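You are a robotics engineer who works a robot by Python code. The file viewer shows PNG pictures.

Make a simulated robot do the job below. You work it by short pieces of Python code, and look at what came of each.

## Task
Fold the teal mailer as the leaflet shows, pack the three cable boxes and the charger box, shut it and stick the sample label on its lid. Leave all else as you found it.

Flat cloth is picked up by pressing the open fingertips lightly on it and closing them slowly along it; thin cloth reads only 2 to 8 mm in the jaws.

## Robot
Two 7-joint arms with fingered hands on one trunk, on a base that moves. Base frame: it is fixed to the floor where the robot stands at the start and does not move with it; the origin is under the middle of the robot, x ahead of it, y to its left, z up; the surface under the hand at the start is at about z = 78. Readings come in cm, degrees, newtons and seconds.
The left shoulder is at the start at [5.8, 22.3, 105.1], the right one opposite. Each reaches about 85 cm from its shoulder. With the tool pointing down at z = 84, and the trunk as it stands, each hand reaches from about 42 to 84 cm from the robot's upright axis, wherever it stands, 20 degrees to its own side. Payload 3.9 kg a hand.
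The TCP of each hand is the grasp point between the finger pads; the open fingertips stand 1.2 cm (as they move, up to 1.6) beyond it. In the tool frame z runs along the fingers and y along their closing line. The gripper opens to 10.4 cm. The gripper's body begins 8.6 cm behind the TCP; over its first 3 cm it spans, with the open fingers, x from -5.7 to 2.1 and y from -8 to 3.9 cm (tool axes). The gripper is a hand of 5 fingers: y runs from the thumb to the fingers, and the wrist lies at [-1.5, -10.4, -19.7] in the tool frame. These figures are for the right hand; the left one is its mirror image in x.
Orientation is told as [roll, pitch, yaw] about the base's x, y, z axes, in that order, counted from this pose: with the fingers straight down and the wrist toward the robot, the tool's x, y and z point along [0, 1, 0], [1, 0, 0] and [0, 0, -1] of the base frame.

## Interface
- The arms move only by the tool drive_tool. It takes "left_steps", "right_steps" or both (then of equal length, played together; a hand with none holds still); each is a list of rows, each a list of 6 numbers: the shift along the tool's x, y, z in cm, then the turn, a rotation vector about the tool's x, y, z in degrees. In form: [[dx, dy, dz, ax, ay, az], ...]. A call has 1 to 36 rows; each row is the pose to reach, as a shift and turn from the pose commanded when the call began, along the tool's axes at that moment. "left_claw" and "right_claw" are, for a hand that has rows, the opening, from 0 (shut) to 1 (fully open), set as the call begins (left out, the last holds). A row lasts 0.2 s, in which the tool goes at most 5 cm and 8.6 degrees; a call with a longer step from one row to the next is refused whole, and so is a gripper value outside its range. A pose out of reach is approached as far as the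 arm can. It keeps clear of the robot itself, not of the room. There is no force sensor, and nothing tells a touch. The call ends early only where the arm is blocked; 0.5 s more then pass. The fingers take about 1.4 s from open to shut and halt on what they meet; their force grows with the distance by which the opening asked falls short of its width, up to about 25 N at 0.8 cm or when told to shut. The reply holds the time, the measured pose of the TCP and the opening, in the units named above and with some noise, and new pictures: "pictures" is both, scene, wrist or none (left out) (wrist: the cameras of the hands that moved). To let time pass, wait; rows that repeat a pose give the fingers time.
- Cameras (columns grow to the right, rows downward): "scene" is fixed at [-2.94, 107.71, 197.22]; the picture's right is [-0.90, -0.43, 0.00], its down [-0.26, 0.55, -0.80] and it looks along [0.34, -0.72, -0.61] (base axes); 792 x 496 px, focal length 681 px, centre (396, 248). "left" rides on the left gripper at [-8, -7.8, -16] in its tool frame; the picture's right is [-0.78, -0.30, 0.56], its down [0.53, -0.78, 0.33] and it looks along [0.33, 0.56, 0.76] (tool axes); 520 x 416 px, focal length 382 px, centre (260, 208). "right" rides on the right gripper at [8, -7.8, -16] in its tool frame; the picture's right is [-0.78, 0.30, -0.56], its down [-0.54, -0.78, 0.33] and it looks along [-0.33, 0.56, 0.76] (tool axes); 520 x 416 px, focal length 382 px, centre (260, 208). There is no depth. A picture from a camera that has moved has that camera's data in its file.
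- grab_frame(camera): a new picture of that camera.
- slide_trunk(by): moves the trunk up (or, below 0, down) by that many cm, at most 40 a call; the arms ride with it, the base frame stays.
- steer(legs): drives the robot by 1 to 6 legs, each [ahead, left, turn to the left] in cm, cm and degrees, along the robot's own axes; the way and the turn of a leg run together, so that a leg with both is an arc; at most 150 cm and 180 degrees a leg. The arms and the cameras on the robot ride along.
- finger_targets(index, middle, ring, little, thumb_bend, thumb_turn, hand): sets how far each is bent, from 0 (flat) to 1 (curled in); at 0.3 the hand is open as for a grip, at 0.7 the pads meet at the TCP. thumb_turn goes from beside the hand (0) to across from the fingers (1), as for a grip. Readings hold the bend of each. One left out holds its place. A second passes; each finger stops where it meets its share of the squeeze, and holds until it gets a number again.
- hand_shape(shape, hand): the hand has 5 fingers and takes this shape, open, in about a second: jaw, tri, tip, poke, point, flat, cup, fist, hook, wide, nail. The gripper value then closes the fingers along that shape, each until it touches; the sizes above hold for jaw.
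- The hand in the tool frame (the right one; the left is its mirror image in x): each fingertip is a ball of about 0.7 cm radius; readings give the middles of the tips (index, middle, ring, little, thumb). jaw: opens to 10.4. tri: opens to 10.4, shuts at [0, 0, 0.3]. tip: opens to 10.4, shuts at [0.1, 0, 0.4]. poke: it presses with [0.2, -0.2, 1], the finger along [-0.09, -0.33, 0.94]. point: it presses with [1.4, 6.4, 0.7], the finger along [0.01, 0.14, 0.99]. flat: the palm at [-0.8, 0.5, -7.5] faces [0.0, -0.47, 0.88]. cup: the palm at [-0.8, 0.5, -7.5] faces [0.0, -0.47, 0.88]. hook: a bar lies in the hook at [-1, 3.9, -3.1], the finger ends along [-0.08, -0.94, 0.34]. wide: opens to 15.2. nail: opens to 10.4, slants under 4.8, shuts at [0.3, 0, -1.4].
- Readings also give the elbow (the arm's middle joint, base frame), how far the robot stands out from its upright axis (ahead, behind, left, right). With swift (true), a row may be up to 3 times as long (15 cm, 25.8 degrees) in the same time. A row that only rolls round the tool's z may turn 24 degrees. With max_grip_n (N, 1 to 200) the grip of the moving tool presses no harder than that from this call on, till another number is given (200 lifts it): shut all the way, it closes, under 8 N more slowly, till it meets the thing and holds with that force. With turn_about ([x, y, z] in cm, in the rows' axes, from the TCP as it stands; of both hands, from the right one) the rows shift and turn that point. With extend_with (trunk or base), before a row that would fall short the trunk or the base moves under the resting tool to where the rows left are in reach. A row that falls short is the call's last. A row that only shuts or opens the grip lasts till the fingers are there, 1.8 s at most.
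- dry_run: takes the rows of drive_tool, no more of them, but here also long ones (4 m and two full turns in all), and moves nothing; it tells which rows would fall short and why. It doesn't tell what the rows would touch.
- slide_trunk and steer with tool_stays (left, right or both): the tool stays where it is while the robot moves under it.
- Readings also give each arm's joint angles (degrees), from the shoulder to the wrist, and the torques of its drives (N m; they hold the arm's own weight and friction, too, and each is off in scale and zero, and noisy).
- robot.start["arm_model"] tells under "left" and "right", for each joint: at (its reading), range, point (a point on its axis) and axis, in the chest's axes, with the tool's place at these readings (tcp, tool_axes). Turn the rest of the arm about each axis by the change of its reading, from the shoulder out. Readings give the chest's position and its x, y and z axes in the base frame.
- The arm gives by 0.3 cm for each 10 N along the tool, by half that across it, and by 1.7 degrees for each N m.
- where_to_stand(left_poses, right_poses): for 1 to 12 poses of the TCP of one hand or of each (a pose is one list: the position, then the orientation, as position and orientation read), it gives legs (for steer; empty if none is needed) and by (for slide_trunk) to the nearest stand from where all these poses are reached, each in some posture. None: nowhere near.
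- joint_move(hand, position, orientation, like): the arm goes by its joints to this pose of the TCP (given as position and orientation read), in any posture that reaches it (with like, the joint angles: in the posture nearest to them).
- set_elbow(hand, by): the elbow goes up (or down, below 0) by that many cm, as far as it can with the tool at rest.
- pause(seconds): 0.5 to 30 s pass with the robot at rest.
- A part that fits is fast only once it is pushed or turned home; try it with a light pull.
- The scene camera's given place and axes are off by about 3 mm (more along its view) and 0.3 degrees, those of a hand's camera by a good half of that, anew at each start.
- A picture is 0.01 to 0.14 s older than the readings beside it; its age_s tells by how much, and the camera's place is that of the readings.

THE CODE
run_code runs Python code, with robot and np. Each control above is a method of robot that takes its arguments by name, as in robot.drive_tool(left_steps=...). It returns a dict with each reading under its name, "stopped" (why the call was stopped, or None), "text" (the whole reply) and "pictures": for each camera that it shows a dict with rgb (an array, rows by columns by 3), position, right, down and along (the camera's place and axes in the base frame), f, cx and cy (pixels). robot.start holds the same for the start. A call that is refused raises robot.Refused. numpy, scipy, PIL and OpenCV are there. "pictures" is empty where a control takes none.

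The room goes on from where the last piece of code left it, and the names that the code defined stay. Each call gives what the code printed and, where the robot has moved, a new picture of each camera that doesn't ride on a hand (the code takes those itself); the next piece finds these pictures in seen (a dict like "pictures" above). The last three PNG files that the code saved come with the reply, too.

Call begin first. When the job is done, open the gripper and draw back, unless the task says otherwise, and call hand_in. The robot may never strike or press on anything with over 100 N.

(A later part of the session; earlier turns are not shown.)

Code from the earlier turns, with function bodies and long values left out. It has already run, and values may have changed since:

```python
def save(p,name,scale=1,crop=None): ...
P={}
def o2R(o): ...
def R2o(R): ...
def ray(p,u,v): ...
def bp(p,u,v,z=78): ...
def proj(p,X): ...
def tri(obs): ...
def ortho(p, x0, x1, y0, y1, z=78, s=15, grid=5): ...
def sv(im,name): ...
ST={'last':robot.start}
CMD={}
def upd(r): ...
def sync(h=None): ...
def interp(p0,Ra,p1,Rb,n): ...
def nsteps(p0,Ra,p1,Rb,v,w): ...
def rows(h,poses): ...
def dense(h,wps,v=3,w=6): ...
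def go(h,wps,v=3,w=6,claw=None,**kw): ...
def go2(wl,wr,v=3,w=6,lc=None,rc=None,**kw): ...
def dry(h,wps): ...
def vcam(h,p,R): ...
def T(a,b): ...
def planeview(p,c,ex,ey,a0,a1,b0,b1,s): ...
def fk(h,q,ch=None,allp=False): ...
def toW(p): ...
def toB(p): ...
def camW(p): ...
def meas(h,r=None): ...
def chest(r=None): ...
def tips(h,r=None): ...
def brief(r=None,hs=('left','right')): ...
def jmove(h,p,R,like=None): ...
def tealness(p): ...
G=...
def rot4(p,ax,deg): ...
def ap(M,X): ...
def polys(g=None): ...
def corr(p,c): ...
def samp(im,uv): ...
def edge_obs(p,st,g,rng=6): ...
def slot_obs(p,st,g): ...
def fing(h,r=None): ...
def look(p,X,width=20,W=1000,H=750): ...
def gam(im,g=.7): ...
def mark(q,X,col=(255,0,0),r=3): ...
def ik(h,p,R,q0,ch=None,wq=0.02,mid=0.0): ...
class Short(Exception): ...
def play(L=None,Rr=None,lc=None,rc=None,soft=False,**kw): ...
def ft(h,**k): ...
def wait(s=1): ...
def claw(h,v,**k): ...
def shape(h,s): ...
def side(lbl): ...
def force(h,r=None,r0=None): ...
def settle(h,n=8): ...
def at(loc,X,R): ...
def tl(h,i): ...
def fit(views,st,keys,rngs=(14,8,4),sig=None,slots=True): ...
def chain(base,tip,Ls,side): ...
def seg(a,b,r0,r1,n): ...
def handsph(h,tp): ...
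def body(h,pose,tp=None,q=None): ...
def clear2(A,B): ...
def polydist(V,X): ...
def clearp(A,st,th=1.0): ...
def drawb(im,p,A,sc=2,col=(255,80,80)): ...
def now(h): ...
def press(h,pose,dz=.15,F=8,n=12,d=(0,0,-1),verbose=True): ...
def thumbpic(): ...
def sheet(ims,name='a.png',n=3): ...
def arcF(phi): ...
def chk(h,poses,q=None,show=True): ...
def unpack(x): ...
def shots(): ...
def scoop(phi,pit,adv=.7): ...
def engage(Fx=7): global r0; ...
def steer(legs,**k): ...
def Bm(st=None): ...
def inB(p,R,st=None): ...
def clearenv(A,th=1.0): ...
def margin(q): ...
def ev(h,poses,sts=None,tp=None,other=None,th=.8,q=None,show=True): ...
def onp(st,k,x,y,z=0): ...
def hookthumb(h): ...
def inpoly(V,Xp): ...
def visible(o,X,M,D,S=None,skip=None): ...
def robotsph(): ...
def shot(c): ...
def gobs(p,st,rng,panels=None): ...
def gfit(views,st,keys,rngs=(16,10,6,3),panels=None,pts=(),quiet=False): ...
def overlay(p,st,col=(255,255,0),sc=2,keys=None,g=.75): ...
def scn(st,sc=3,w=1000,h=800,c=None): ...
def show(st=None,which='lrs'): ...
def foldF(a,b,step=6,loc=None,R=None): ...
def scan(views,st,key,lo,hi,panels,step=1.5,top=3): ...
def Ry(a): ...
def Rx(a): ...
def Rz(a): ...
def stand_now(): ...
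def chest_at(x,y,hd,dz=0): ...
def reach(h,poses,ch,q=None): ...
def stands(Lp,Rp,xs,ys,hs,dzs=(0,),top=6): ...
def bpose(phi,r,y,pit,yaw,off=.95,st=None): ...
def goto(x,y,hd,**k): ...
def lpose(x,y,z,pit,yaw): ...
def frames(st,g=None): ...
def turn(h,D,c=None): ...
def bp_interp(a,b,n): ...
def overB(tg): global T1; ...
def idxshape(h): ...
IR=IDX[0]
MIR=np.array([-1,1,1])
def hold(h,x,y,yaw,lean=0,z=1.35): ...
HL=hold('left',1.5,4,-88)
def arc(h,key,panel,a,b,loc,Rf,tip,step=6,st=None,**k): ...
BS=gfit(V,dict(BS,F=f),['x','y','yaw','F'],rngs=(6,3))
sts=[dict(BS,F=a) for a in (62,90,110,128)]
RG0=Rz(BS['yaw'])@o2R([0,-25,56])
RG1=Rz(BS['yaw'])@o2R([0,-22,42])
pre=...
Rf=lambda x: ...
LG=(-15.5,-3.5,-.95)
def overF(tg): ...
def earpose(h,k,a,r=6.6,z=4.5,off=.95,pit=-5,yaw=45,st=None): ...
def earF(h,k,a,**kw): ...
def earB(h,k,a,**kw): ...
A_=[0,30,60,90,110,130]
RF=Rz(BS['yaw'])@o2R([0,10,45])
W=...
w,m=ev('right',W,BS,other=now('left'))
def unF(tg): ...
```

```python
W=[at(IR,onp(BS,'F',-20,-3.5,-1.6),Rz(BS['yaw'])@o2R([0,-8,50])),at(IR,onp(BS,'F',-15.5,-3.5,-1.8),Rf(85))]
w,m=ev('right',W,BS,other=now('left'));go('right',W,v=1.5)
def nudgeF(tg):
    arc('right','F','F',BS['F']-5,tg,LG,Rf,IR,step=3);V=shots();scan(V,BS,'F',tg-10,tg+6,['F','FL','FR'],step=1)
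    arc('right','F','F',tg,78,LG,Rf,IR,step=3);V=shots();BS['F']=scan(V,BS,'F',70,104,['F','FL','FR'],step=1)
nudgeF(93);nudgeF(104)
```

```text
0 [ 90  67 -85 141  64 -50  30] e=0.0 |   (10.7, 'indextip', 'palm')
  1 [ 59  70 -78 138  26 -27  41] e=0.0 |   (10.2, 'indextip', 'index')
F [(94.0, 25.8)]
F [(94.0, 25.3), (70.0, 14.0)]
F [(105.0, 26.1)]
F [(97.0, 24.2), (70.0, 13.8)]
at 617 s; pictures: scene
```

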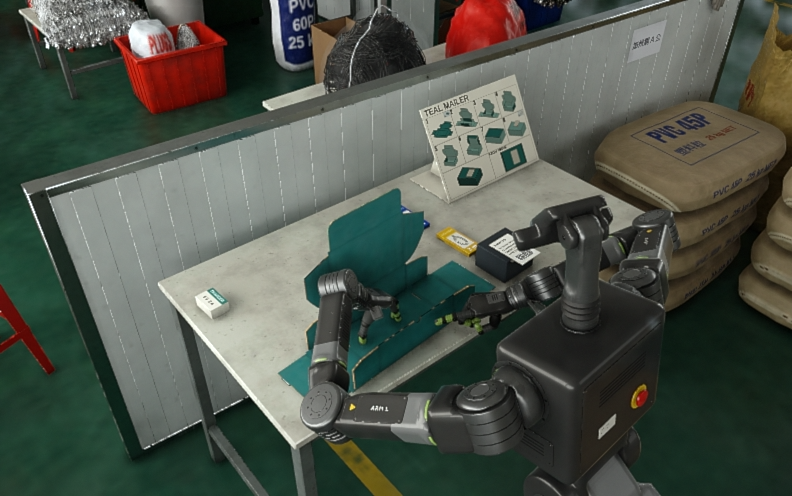

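```python
def earB(h,k,a,**kw): return earpose(h,k,a,pit=np.interp(a,[0,130],[0,0]),yaw=np.interp(a,[0,60,130],[96,80,60]),**kw)
def earF(h,k,a,**kw): return earpose(h,k,a,pit=np.interp(a,[0,130],[-5,0]),yaw=np.interp(a,[0,60,130],[42,62,95]),**kw)
BS['F']=92
stands([HL],[earF('right','FR',0),earF('right','FR',130),earB('right','BR',-8),earB('right','BR',130)],(-64,-58,-52),(0,-8),(0,15))
```

```text
(3.5, -64, 0, 15, 0, 27, 4)
(-1.0, -58, 0, 0, 0, 45, 0)
(-30.2, -64, 0, 0, 0, 43, 1)
(-89.6, -64, -8, 15, 0, 36, 0)
(-94.7, -58, 0, 15, 0, 36, 0)
(-120.7, -58, -8, 0, 0, 44, 0)
at 617 s; pictures: none, as the robot has not moved
```

```python
for s in [(-58,0,0),(-62,-3,12),(-58,-6,8)]:
    ch=chest_at(*s);print(s,np.round(reach('left',[HL],ch)[2][0]))
    for nm,pz in [('FR0',earF('right','FR',0)),('FR130',earF('right','FR',130)),('BR0',earB('right','BR',-8)),('BR130',earB('right','BR',130))]:
        w,m,Q=reach('right',[pz],ch);print('  ',nm,round(w,1),np.round(Q[0]))
```

```text
(-58, 0, 0) [ 74.  34. -67.  99.  89. -68. -31.]
   FR0 0.1 [ 50. 102. -66. 144.  69. -26.   8.]
   FR130 0.0 [ 70.  52. -61.  99. 104. -76. -56.]
   BR0 0.0 [ 80.  35. -56.  48. 100. -95. -87.]
   BR130 0.0 [ 69.  60. -64. 115.  84. -60. -12.]
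(-62, -3, 12) [ 78.  16. -67.  75.  92. -74. -47.]
   FR0 2.3 [ 50. 111. -73. 144.  53. -20.  28.]
   FR130 0.0 [ 66.  63. -57. 101. 106. -72. -54.]
   BR0 0.0 [ 76.  47. -52.  52. 102. -93. -84.]
   BR130 0.0 [ 66.  71. -61. 116.  84. -55.  -8.]
(-58, -6, 8) [ 75.  31. -67.  92.  93. -72. -41.]
   FR0 9.6 [ 48. 106. -71. 144.  39. -28.  40.]
   FR130 0.0 [ 68.  57. -61. 108. 101. -70. -46.]
   BR0 0.0 [ 74.  47. -55.  66. 104. -88. -75.]
   BR130 0.0 [ 68.  64. -65. 122.  76. -58.   2.]
at 617 s; pictures: none, as the robot has not moved
```

```python
def earF(h,k,a,**kw): return earpose(h,k,a,pit=0,yaw=np.interp(a,[0,60,130],[60,70,92]),**kw)
def run(h,po,**k): return play(L=po,**k) if h=='left' else play(Rr=po,**k)
def sweep(h,f,k,a,b,step=7,**kw):
    n=max(1,int(np.ceil(abs(b-a)/step)));return run(h,[f(h,k,x,**kw) for x in np.linspace(a,b,n+1)[1:]])
def up(p,d): return (p[0]+np.array(d if np.ndim(d) else [0,0,d],float),p[1])
BS['F']=96
W=[up(earF('right','FR',-25),[0,6,7]),up(earF('right','FR',-20),3),earF('right','FR',-12,z=4)]
w,m=ev('right',W+[earF('right','FR',a,z=4) for a in (0,60,128)],[BS]*3+[dict(BS,FR=a,F=92) for a in (0,60,128)],other=now('left'));assert w<.3
go('right',W,v=1.5);BS['F']=92
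sweep('right',earF,'FR',-12,60,z=4);V=shots();show(dict(BS,FR=57),'r');T1=gfit(V,dict(BS,FR=57),['x','y','yaw','F','FR'],rngs=(10,6,3))
sweep('right',earF,'FR',60,126,z=4);V=shots();T1=gfit(V,dict(BS,FR=123),['x','y','yaw','F','FR'],rngs=(10,6,3));show(T1,'l')
sweep('right',earF,'FR',126,72,z=4,step=6);V=shots();a=scan(V,T1,'FR',70,115,['FR']);BS=gfit(V,dict(T1,FR=a),['x','y','yaw','F','FR'],rngs=(6,3));show(BS,'s')
```

```text
0 [102  77 -90 130  99 -56 -11] e=0.0 |   (15.8, 'indextip', 'index')
  1 [ 85  85 -80 124 104 -54 -29] e=0.0 |   (19.1, 'indextip', 'index')
  2 [ 73  83 -74 121 101 -50 -32] e=0.0 |   (18.6, 'indextip', 'index')
  3 [ 67  81 -67 118 101 -52 -33] e=0.0 | FR/index:-0.1- FR/indextip:-0.1-  (18.2, 'indextip', 'index')
  4 [ 67  63 -60  99 101 -65 -45] e=0.0 | FR/index:0.3- FR/indextip:0.1-  (13.5, 'indextip', 'index')
  5 [ 72  43 -59  82 101 -80 -61] e=0.0 | FR/index:0.6- FR/indextip:0.4-  (6.3, 'indextip', 'index')
[85, 73, 335] med 0.63 {'x': -11.74, 'y': 0.48, 'yaw': 1.4, 'F': 89.79, 'FR': 68.29}
[64, 52, 347] med 0.56 {'x': -11.72, 'y': 0.5, 'yaw': 1.37, 'F': 81.84, 'FR': 128.9}
FR [(91.0, 16.4), (106.0, 10.6), (71.5, 10.0)]
[71, 58, 353] med 0.60 {'x': -11.72, 'y': 0.48, 'yaw': 1.38, 'F': 81.52, 'FR': 92.22}
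at 638 s; pictures: scene, r.png, l.png, s.png
```

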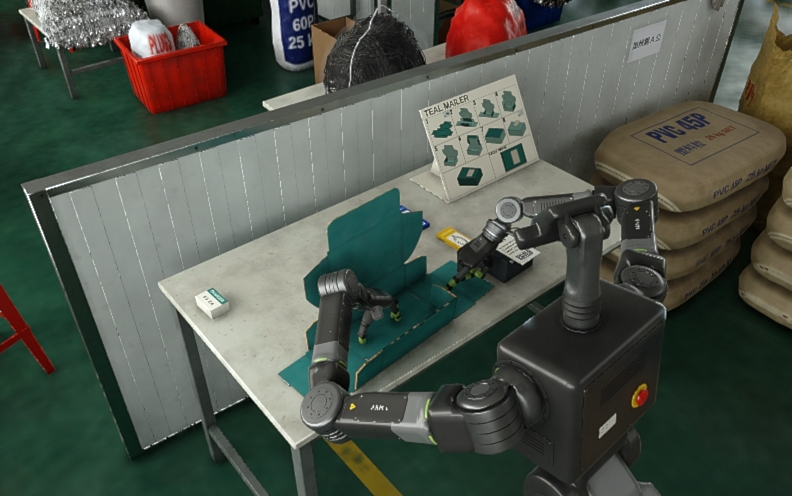

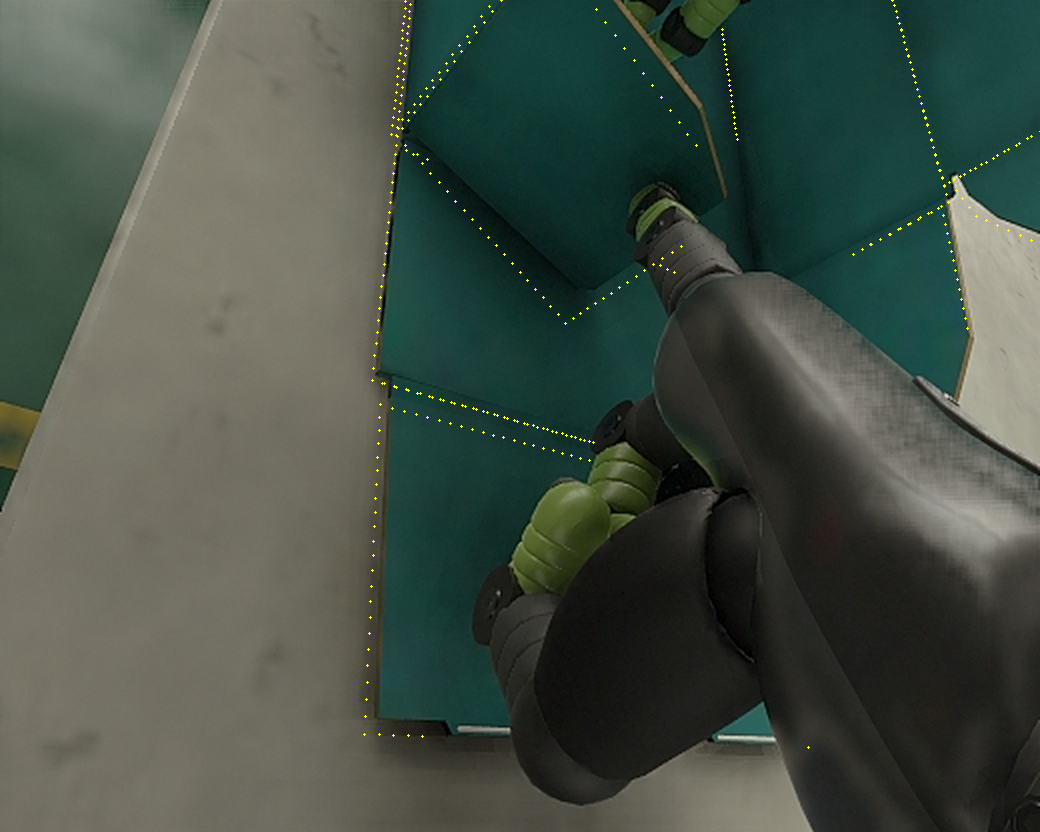

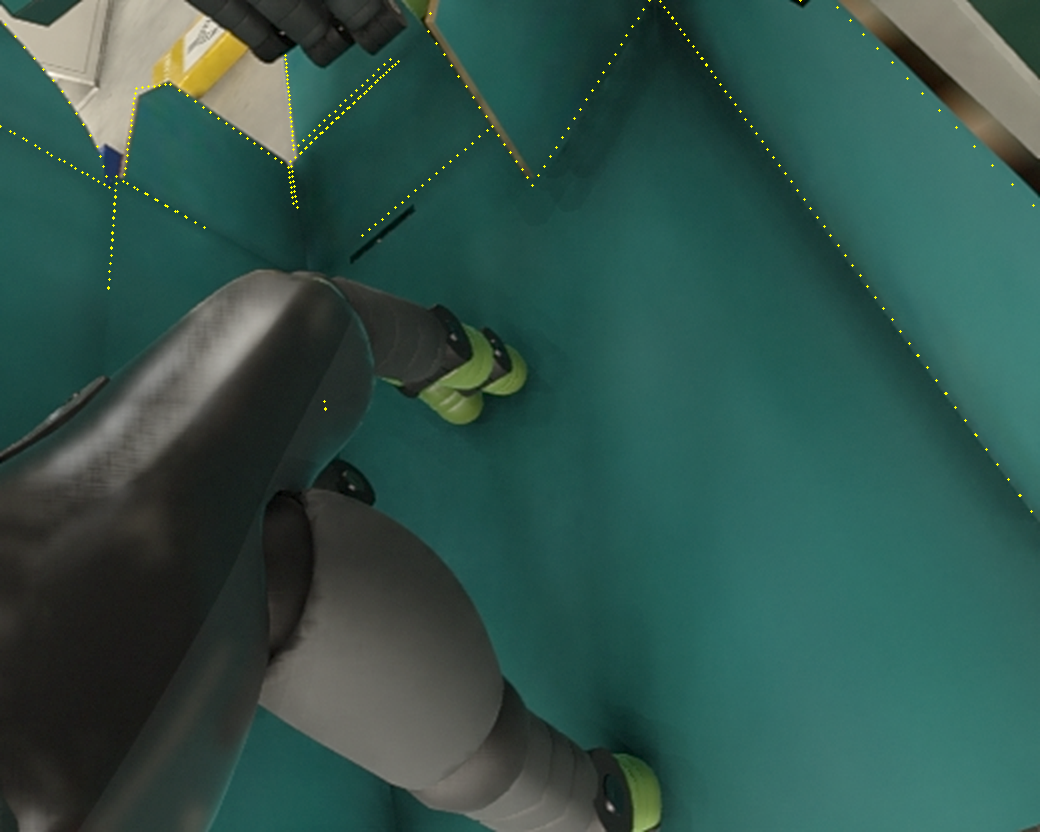

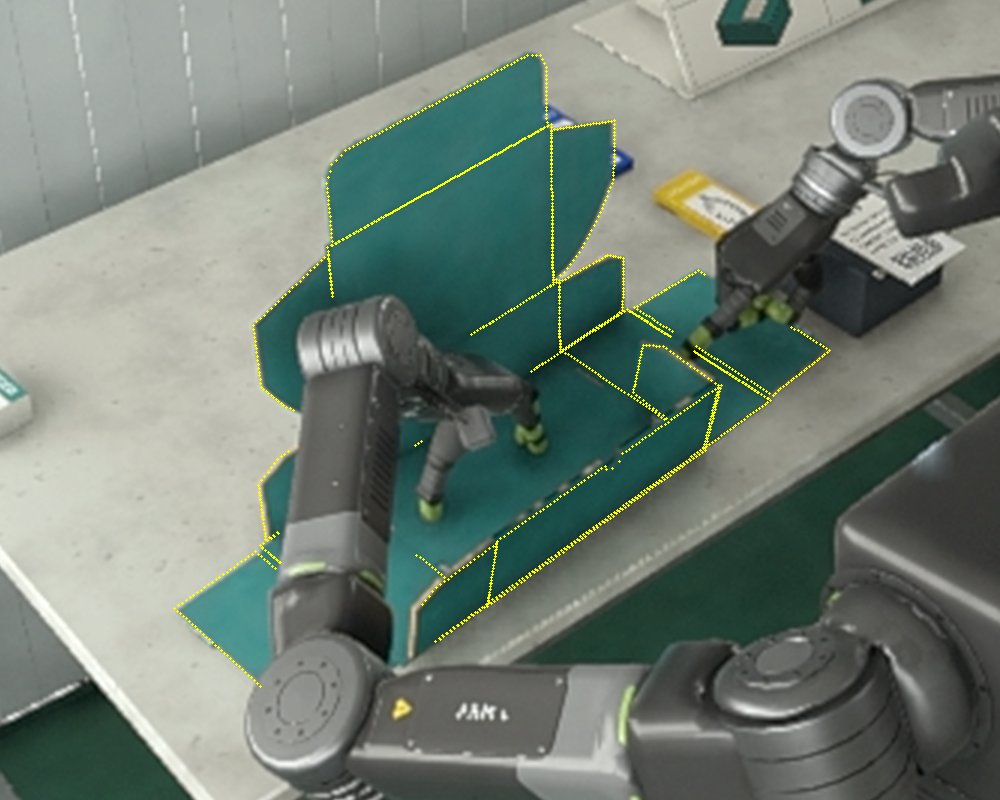

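```python
hz=CMD['left']
go2([up(hz,2.0)],[up(CMD['right'],[4,-3,5])],v=1.2);steer([[7,0,0]],tool_stays='both')
V=shots();BS=gfit(V,BS,['x','y','yaw','F','B','FR'],rngs=(8,5,3))
HL=hold('left',1.2,4,-88);print(press('left',HL,dz=.4,F=12,verbose=False))
W=[up(earB('right','BR',60,r=11),4),up(earB('right','BR',10,r=12),2),earB('right','BR',-12,r=10,z=4),earB('right','BR',-12,z=4)]
w,m=ev('right',W+[earB('right','BR',a,z=4) for a in (0,60,128)],[BS]*4+[dict(BS,BR=a) for a in (0,60,128)],other=now('left'))
```

```text
robot at [-57.73   0.54   0.  ] -0.3999999999999986
[78, 71, 330] med 0.58 {'x': -11.71, 'y': 0.61, 'yaw': 1.39, 'F': 81.34, 'B': 88.62, 'FR': 93.14}
[-1.83  1.85 14.9 ]
  0 [ 91  69 -83  99 118 -68 -58] e=0.0 |   (15.9, 'indextip', 'index')
  1 [ 84  47 -69  55 113 -92 -87] e=0.0 |   (21.9, 'indextip', 'middle')
  2 [ 85  31 -60  31 101 -97 -98] e=0.0 |   (20.7, 'indextip', 'middle')
  3 [ 80  32 -56  43  99 -95 -90] e=0.0 |   (17.4, 'indextip', 'middle')
  4 [ 78  36 -54  50  99 -95 -87] e=0.0 | BR/index:0.4- BR/indextip:0.4-  (17.2, 'indextip', 'middle')
  5 [ 63  55 -49  91 100 -78 -56] e=0.0 | BR/index:0.6- BR/indextip:0.3- printer/thumb:0.7 (13.3, 'indextip', 'middle')
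  6 [ 60  57 -54 113  82 -64 -15] e=0.0 | BR/index:0.5- BR/indextip:0.2-  (5.9, 'indextip', 'middle')
at 648 s; pictures: scene
```

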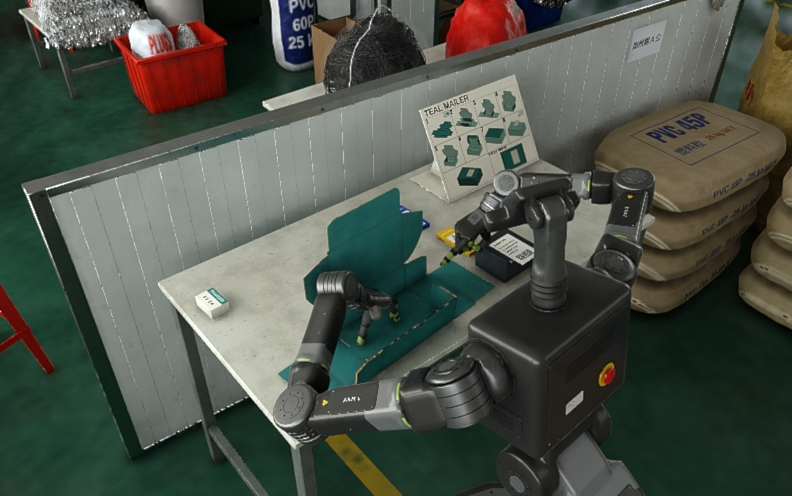

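```python
go('right',W,v=1.5)
sweep('right',earB,'BR',-12,60,z=4.4);V=shots();T1=gfit(V,dict(BS,BR=60),['x','y','yaw','B','BR'],rngs=(10,6,3))
sweep('right',earB,'BR',60,126,z=4.2);V=shots();T1=gfit(V,dict(T1,BR=126,B=84),['x','y','yaw','B','BR'],rngs=(10,6,3));show(T1,'l')
sweep('right',earB,'BR',126,72,z=4.2,step=6);V=shots();a=scan(V,T1,'BR',70,115,['BR']);BS=gfit(V,dict(T1,BR=a),['x','y','yaw','F','FR','B','BR'],rngs=(6,3));show(BS,'s')
```

```text
[66, 70, 333] med 0.63 {'x': -11.7, 'y': 0.61, 'yaw': 1.05, 'B': 92.03, 'BR': 59.13}
[63, 83, 320] med 0.67 {'x': -11.84, 'y': 0.56, 'yaw': 1.12, 'B': 77.78, 'BR': 121.88}
BR [(89.5, 25.9), (109.0, 11.9)]
[73, 88, 343] med 0.48 {'x': -11.8, 'y': 0.51, 'yaw': 1.35, 'F': 83.13, 'FR': 91.25, 'B': 77.02, 'BR': 89.59}
at 666 s; pictures: scene, l.png, s.png
```

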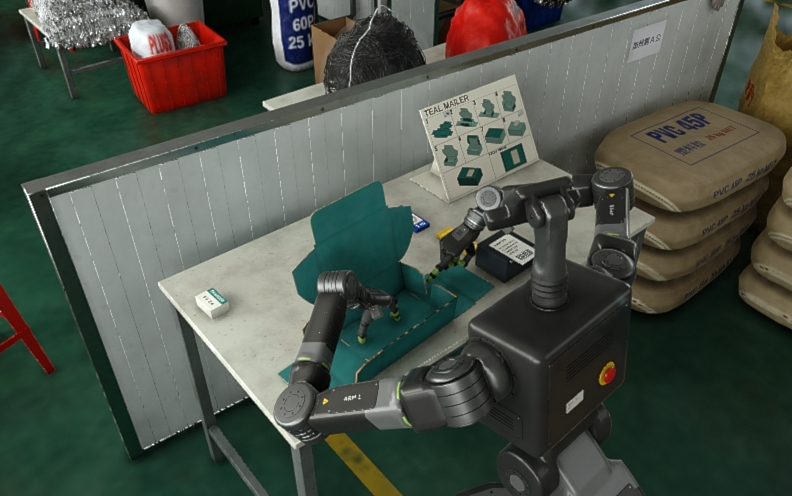

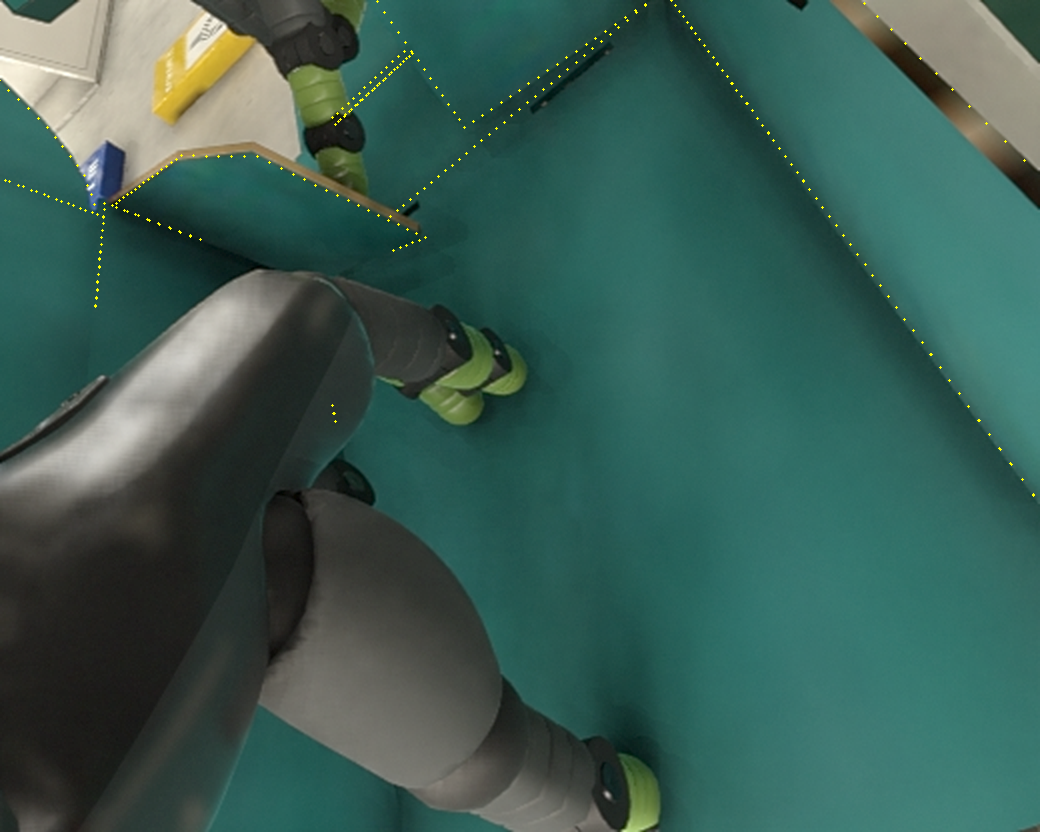

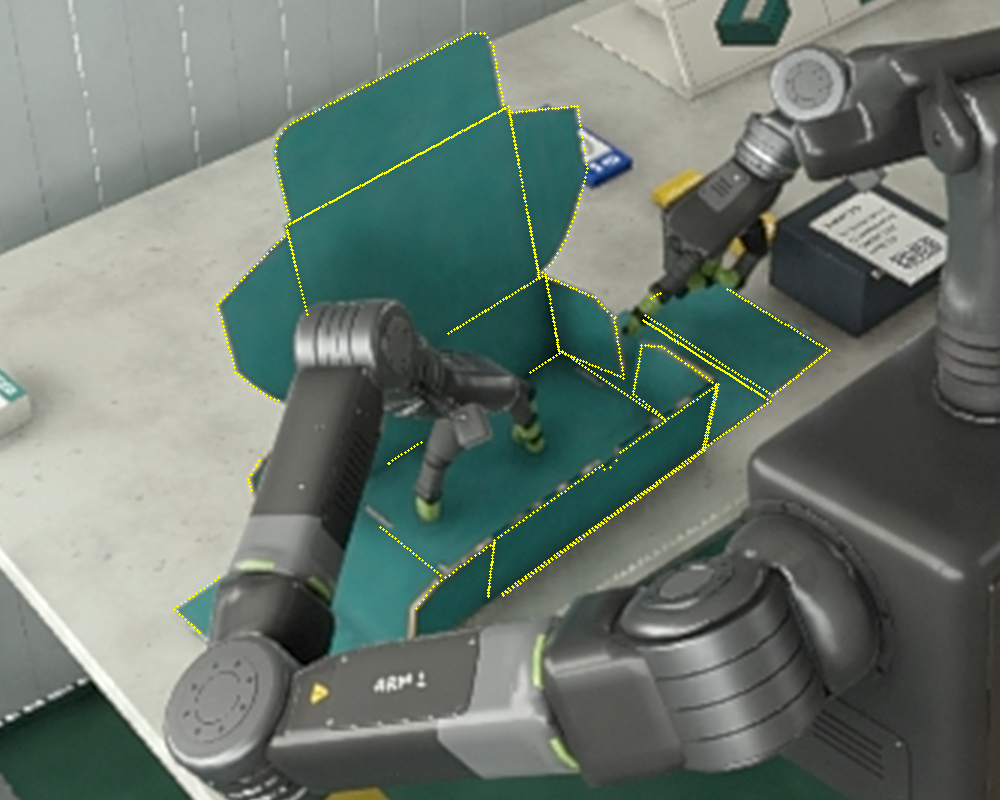

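```python
go2([up(CMD['left'],[0,0,4]),up(CMD['left'],[-2,4,13]),(CMD['left'][0]+[-2,20,14],o2R([0,0,-80]))],[up(CMD['right'],[0,-1,3]),up(CMD['right'],[-2,-1,9]),up(CMD['right'],[-3,0,12])],v=2)
idxshape('left');shape('right','tri');claw('right',1);settle('right')
V=shots();BS=gfit(V,BS,['x','y','yaw','F','B','FR','BR'],rngs=(8,5,3))
HR=hold('right',1.2,-3.5,88)
W=[up(earB('left','BL',40,r=12),4),up(earB('left','BL',10,r=12),2),earB('left','BL',-12,r=10,z=4),earB('left','BL',-12,z=4)]
ev('right',[up(HR,12),up(HR,5),HR],BS,th=1)
w,m=ev('left',W+[earB('left','BL',a,z=4,st=dict(BS,B=85)) for a in (0,60,128)],[BS]*4+[dict(BS,BL=a,B=85) for a in (0,60,128)],other=body('right',HR))
```

```text
left fingers op 8.65 bend [0.0, 0.93, 0.95, 0.96, 1.0, 1.0] tips [[-1.19, 9.72, -2.51], [0.93, -0.32, -4.69], [2.53, -0.75, -5.57], [3.76, -0.89, -6.18], [-0.59, -0.31, -4.12]]
[192, 162, 425] med 0.62 {'x': -11.89, 'y': 0.62, 'yaw': 1.52, 'F': 84.14, 'B': 76.92, 'FR': 92.25, 'BR': 89.19}
  0 [101  35 -83  98 110 -65 -29] e=0.0 |   
  1 [ 87  35 -77  99  99 -65 -30] e=0.0 |   
  2 [ 78  34 -73  98  92 -65 -33] e=0.0 | base/middletip:0.5+ base/thumbtip:0.7+ base/indextip:0.5+ table/middletip:0.6 table/thumbtip:0.8 table/indextip:0.6 
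  0 [ 65  62 -43  89 107 -88 -60] e=0.0 |   (18.9, 'indextip', 'middle')
  1 [ 74  48 -49  61 102 -96 -81] e=0.0 |   (21.5, 'indextip', 'middle')
  2 [ 79  36 -51  42  96 -97 -92] e=0.0 |   (20.4, 'indextip', 'middle')
  3 [ 76  36 -51  50  97 -94 -85] e=0.0 |   (17.2, 'indextip', 'middle')
  4 [ 74  41 -51  58  99 -93 -81] e=0.0 | BL/index:0.2- BL/indextip:0.2-  (16.6, 'indextip', 'middle')
  5 [ 60  59 -47  96 100 -76 -51] e=0.0 | BL/index:0.5- BL/indextip:0.2-  (12.7, 'indextip', 'middle')
  6 [ 59  59 -52 117  79 -64 -10] e=0.0 | BL/index:0.5- BL/indextip:0.3-  (5.2, 'indextip', 'middle')
at 686 s; pictures: scene
```

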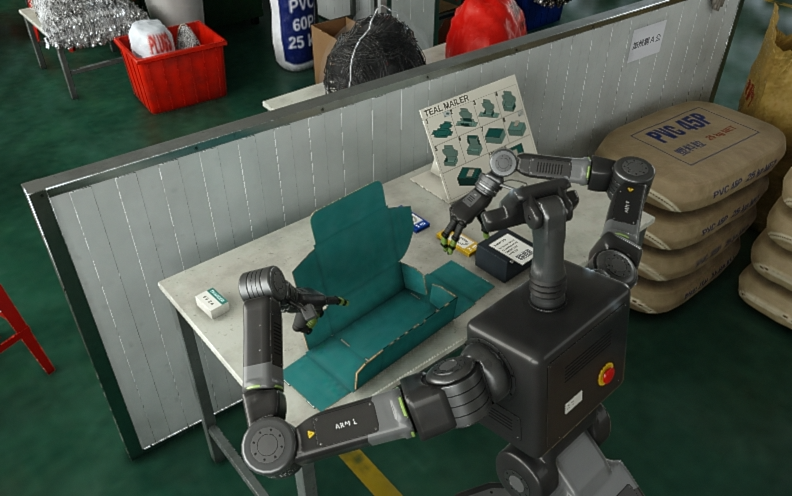

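```python
go2([W[0],W[0]],[up(HR,13),up(HR,1)],v=2);print(press('right',HR,dz=.4,F=12,verbose=False),tips('right')[:,2])
go('left',W[1:],v=1.5);SB=dict(BS,B=88.6)
sweep('left',earB,'BL',-12,60,z=4.2,st=SB)
sweep('left',earB,'BL',60,127,z=4.2,st=SB);V=shots();T1=gfit(V,dict(BS,BL=124,B=79),['x','y','yaw','B','BL'],rngs=(10,6,3))
sweep('left',earB,'BL',127,72,z=4.2,step=6,st=SB);V=shots();a=scan(V,T1,'BL',70,115,['BL']);BS=gfit(V,dict(T1,BL=a),['x','y','yaw','F','FR','B','BR','BL'],rngs=(6,3));show(BS,'rs')
```

```text
[ 0.82 -0.95 14.61] [1.13 1.15 6.77 7.58 1.07]
[68, 57, 348] med 0.56 {'x': -11.8, 'y': 0.57, 'yaw': 1.69, 'B': 78.12, 'BL': 124.8}
BL [(74.5, 14.7), (109.0, 7.6), (100.0, 7.5)]
[47, 21, 293] med 0.71 {'x': -11.69, 'y': 0.76, 'yaw': 0.39, 'F': 83.79, 'FR': 89.24, 'B': 76.72, 'BR': 92.37, 'BL': 78.01}
at 711 s; pictures: scene, r.png, s.png
```

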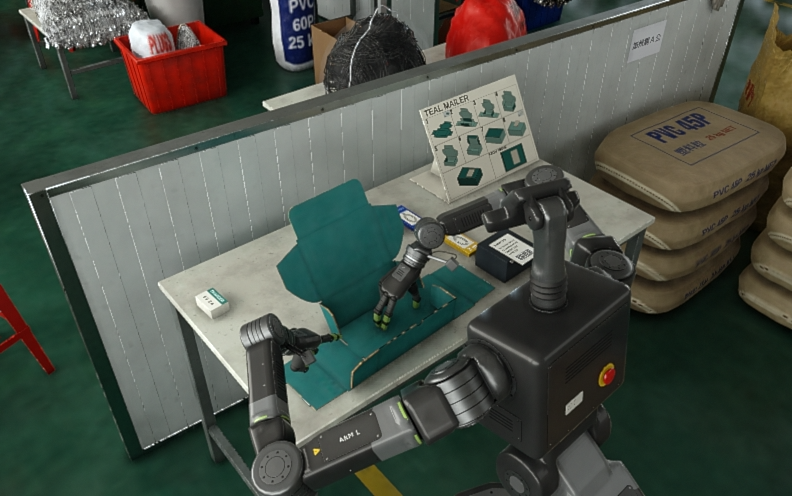

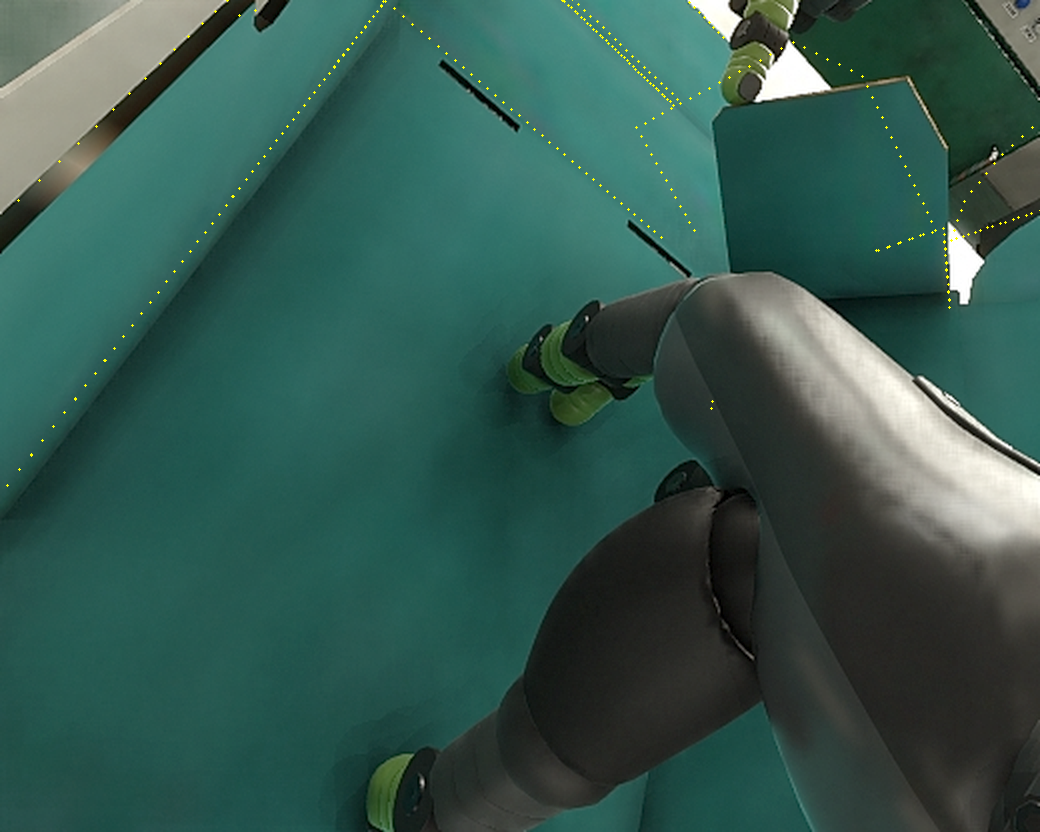

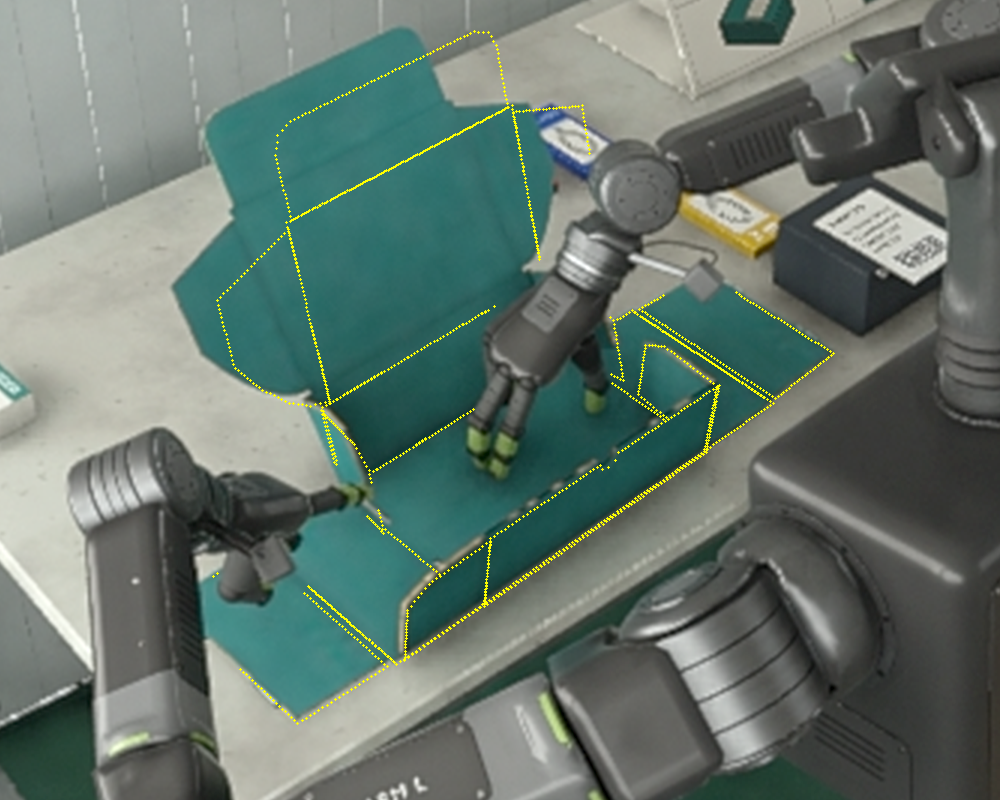

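```python
V=shots();b=scan([P['scene']],BS,'B',50,90,['Lid','T','WL','WR']);T1=gfit(V,dict(BS,B=b,BL=90),['x','y','yaw','B','Lid','BL'],rngs=(10,6,3));print(clearp(now('left'),T1,1))
go('left',[up(CMD['left'],[-2,3.5,0])],v=.7);wait(1)
V=shots();b=scan([P['scene']],BS,'B',50,95,['Lid','T','WL','WR']);a=scan(V,dict(BS,B=b),'BL',70,115,['BL']);BS=gfit(V,dict(BS,B=b,BL=a),['x','y','yaw','B','Lid','BL','F'],rngs=(10,6,3));show(BS,'rs')
```

```text
B [(69.5, 32.7)]
[94, 72, 378] med 0.62 {'x': -11.53, 'y': 0.81, 'yaw': 0.24, 'B': 71.89, 'Lid': -2.58, 'BL': 83.06}
BL/indextip:0.9-
B [(69.5, 32.7), (93.5, 9.6)]
BL [(80.5, 31.8)]
[86, 66, 396] med 0.44 {'x': -11.45, 'y': 0.73, 'yaw': 0.09, 'B': 70.81, 'Lid': -1.07, 'BL': 83.36, 'F': 81.65}
at 719 s; pictures: scene, r.png, s.png
```

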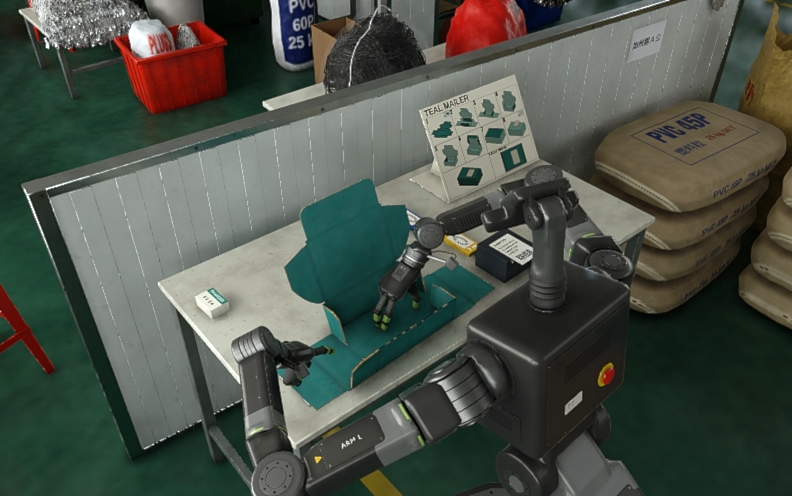

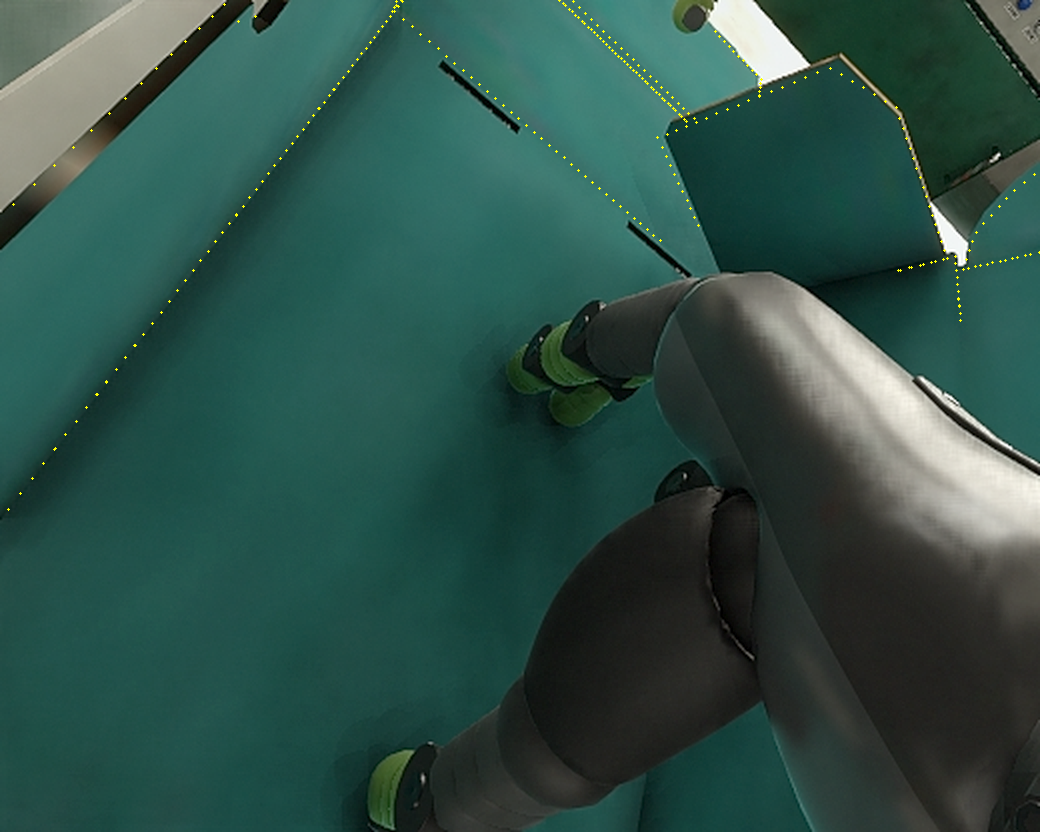

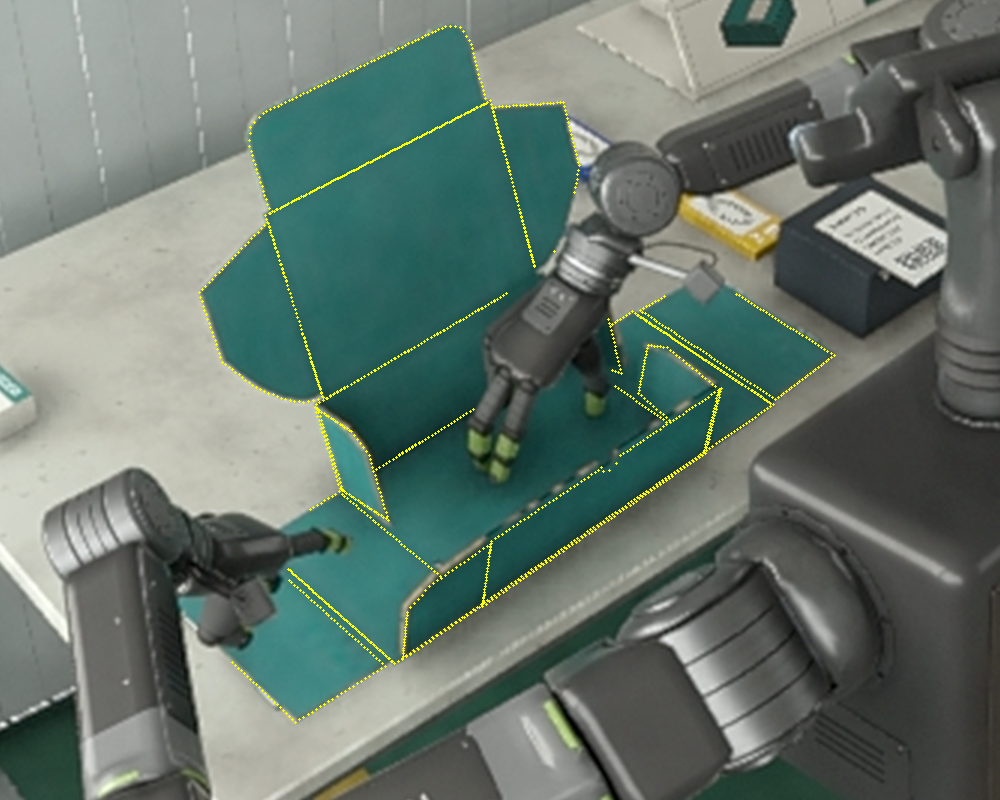

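```python
ILx=IR*MIR
def bnud(phi,r=7.2,y=10.5,off=.95,pit=-12,yaw=-108): return at(ILx,onp(dict(BS,B=phi),'B',G['a']+r,y,-off),Rz(BS['yaw'])@o2R([0,pit,yaw]))
W=[bnud(80,y=24,r=7,yaw=-95,pit=-5),bnud(62,y=22,yaw=-100,pit=-20),bnud(62,y=10.5,pit=-25)]
w,m=ev('left',W+[bnud(70,pit=-25),bnud(92,pit=-20)],[BS]*4+[dict(BS,B=92)],other=now('right'));print(clearp(now('right'),dict(BS,B=92),2))
```

```text
0 [  80   36  -46   38   97 -102  -94] e=0.0 |   (21.8, 'indextip', 'middle')
  1 [  86   23  -38    4   92 -108 -116] e=2.8 |   (20.8, 'indextip', 'middle')
  2 [  85   12  -35    4   92 -106 -114] e=3.2 |   (11.9, 'indextip', 'middle')
  3 [  85   12  -32    4   89 -107 -114] e=2.4 | B/index:0.5- B/indextip:0.4- Lid/index:0.3- Lid/indextip:0.3- WL/index:0.3- WL/indextip:0.4-  (11.2, 'indextip', 'middle')
  4 [ 170  -22  -46    2   76 -105 -172] e=90.9 | B/indextip:0.4- Lid/index:0.8- Lid/indextip:0.6-  (9.4, 'indextip', 'middle')
base/middletip:0.2+ base/thumbtip:0.1+ base/indextip:0.3+ Lid/palm:1.6+ Lid/little:1.8+ WR/wrist:1.7+
at 719 s; pictures: none, as the robot has not moved
```

```python
FP=np.array([-1.15,8.6,-3.45])   # point on the index axis 1.5 cm behind its tip (left hand)
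def eartop(phi,dz=0,ear=None,pit=-30,yaw=-75,k='BL'):
    st=dict(BS,B=phi)
    if ear: st[k]=ear
    return at(FP,onp(st,k,G['a']+7.7,G['wb']+5.0,-.1)+[0,0,.85+dz],Rz(BS['yaw'])@o2R([0,pit,yaw]))
W=[up(CMD['left'],[0,2,4]),up(eartop(70,3),[0,4,0]),eartop(70,1.2)]
w,m=ev('left',W+[eartop(70),eartop(91)],[BS]*4+[dict(BS,B=91)],other=now('right'));assert w<.3
go('left',W,v=1.5);r0=ST['last']
play(L=[eartop(a) for a in np.linspace(70,91,8)]);print(force('left',ST['last'],r0))
V=shots();b=scan([P['scene']],BS,'B',70,95,['Lid','T','WL','WR'],step=1);T1=gfit(V,dict(BS,B=b),['x','y','yaw','B','Lid','BL'],rngs=(10,6,3));show(T1,'r')
go('left',[eartop(91,3)],v=.4);wait(1)
V=shots();b=scan([P['scene']],BS,'B',70,95,['Lid','T','WL','WR'],step=1);BS=gfit(V,dict(T1,B=b),['x','y','yaw','B','Lid','BL'],rngs=(10,6,3));show(BS,'s')
```

```text
0 [ 55  68 -38 103 105 -78 -49] e=0.0 |   (17.1, 'indextip', 'index')
  1 [ 45  50 -25  86 116 -70 -65] e=0.0 |   (14.4, 'indextip', 'middle')
  2 [ 42  45 -24  89 109 -69 -62] e=0.0 |   (10.2, 'indextip', 'middle')
  3 [ 40  42 -21  88 106 -70 -63] e=0.0 | BL/indextip:0.6+  (9.8, 'indextip', 'middle')
  4 [ 33  44 -17  94 106 -69 -62] e=0.0 | BL/indextip:0.5+  (8.5, 'indextip', 'middle')
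[-0.46 -1.    3.16]
B [(82.0, 32.6), (95.0, 8.0)]
[52, 53, 374] med 0.56 {'x': -11.48, 'y': 0.69, 'yaw': 0.15, 'B': 83.04, 'Lid': -2.26, 'BL': 81.46}
B [(78.0, 32.7), (95.0, 7.7)]
[81, 67, 389] med 0.54 {'x': -11.45, 'y': 0.71, 'yaw': 0.08, 'B': 80.1, 'Lid': -3.49, 'BL': 82.99}
at 733 s; pictures: scene, r.png, s.png
```

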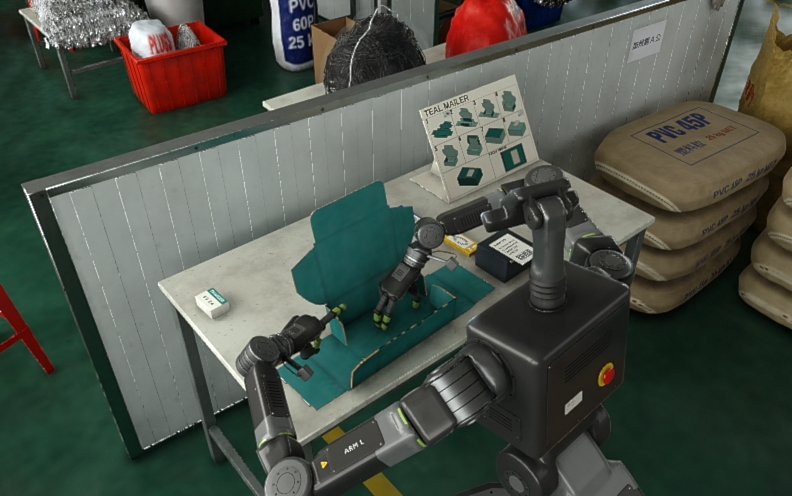

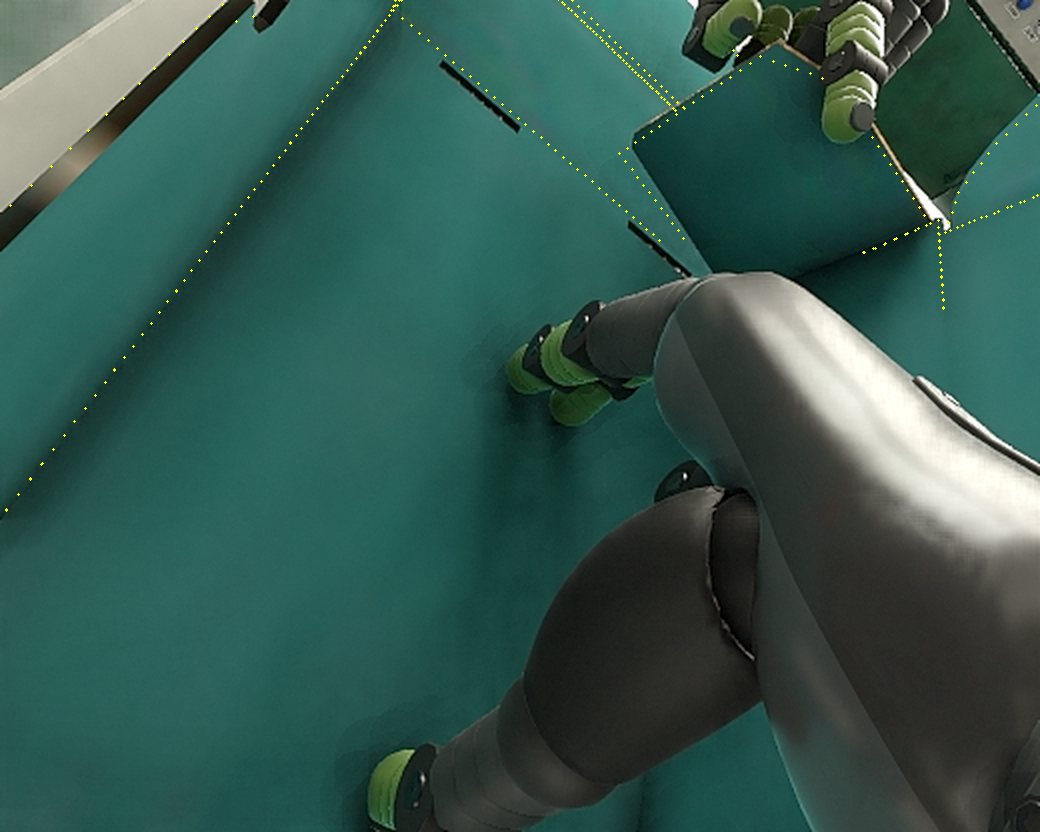

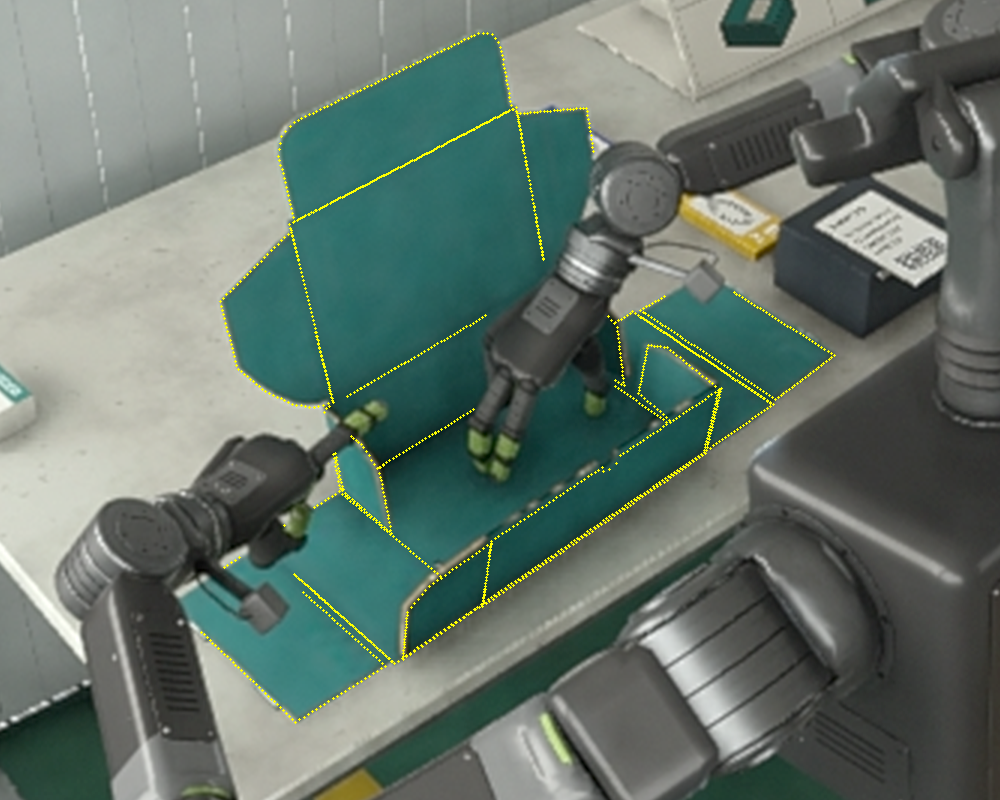

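```python
BS['B']=78;BS['Lid']=0;SB=dict(BS,B=74);kw=dict(r=5.6,z=3.0,st=SB)
W=[up(CMD['left'],[0,5,0]),earB('left','BL',62,**kw)]
w,m=ev('left',W+[earB('left','BL',a,**kw) for a in (82,105,128)],[BS]*2+[dict(SB,BL=a) for a in (82,105,128)],other=now('right'));assert w<.3
go('left',W,v=1.5)
sweep('left',earB,'BL',62,128,**kw);V=shots();b=scan([P['scene']],BS,'B',55,95,['Lid','T','WL','WR'],step=1);scan(V,dict(BS,B=b),'BL',105,140,['BL'])
sweep('left',earB,'BL',128,72,step=6,**kw);V=shots();b=scan([P['scene']],BS,'B',55,95,['Lid','T','WL','WR'],step=1);a=scan(V,dict(BS,B=b),'BL',70,115,['BL']);BS=gfit(V,dict(BS,B=b,BL=a),['x','y','yaw','F','FR','B','BR','BL'],rngs=(6,3));show(BS,'r')
```

```text
0 [ 37  53 -21  91 117 -69 -66] e=0.0 |   (14.2, 'indextip', 'middle')
  1 [ 60  52 -43  90  96 -80 -53] e=0.0 |   (12.1, 'indextip', 'middle')
  2 [ 59  56 -45  99  94 -74 -42] e=0.0 | BL/index:0.4- BL/indextip:0.2-  (10.3, 'indextip', 'middle')
  3 [ 58  57 -48 106  89 -69 -29] e=0.0 | BL/index:0.6- BL/indextip:0.2-  (8.1, 'indextip', 'middle')
  4 [ 59  56 -51 111  81 -66 -16] e=0.0 | BL/index:0.7- BL/indextip:0.2-  (6.2, 'indextip', 'middle')
B [(74.0, 32.7), (95.0, 10.6)]
BL [(129.0, 29.4)]
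B [(68.0, 32.8), (91.0, 9.9)]
BL [(100.0, 30.7), (70.0, 15.9)]
[80, 71, 384] med 0.52 {'x': -11.49, 'y': 0.86, 'yaw': -0.2, 'F': 81.59, 'FR': 91.21, 'B': 68.0, 'BR': 90.05, 'BL': 102.9}
at 746 s; pictures: scene, r.png
```

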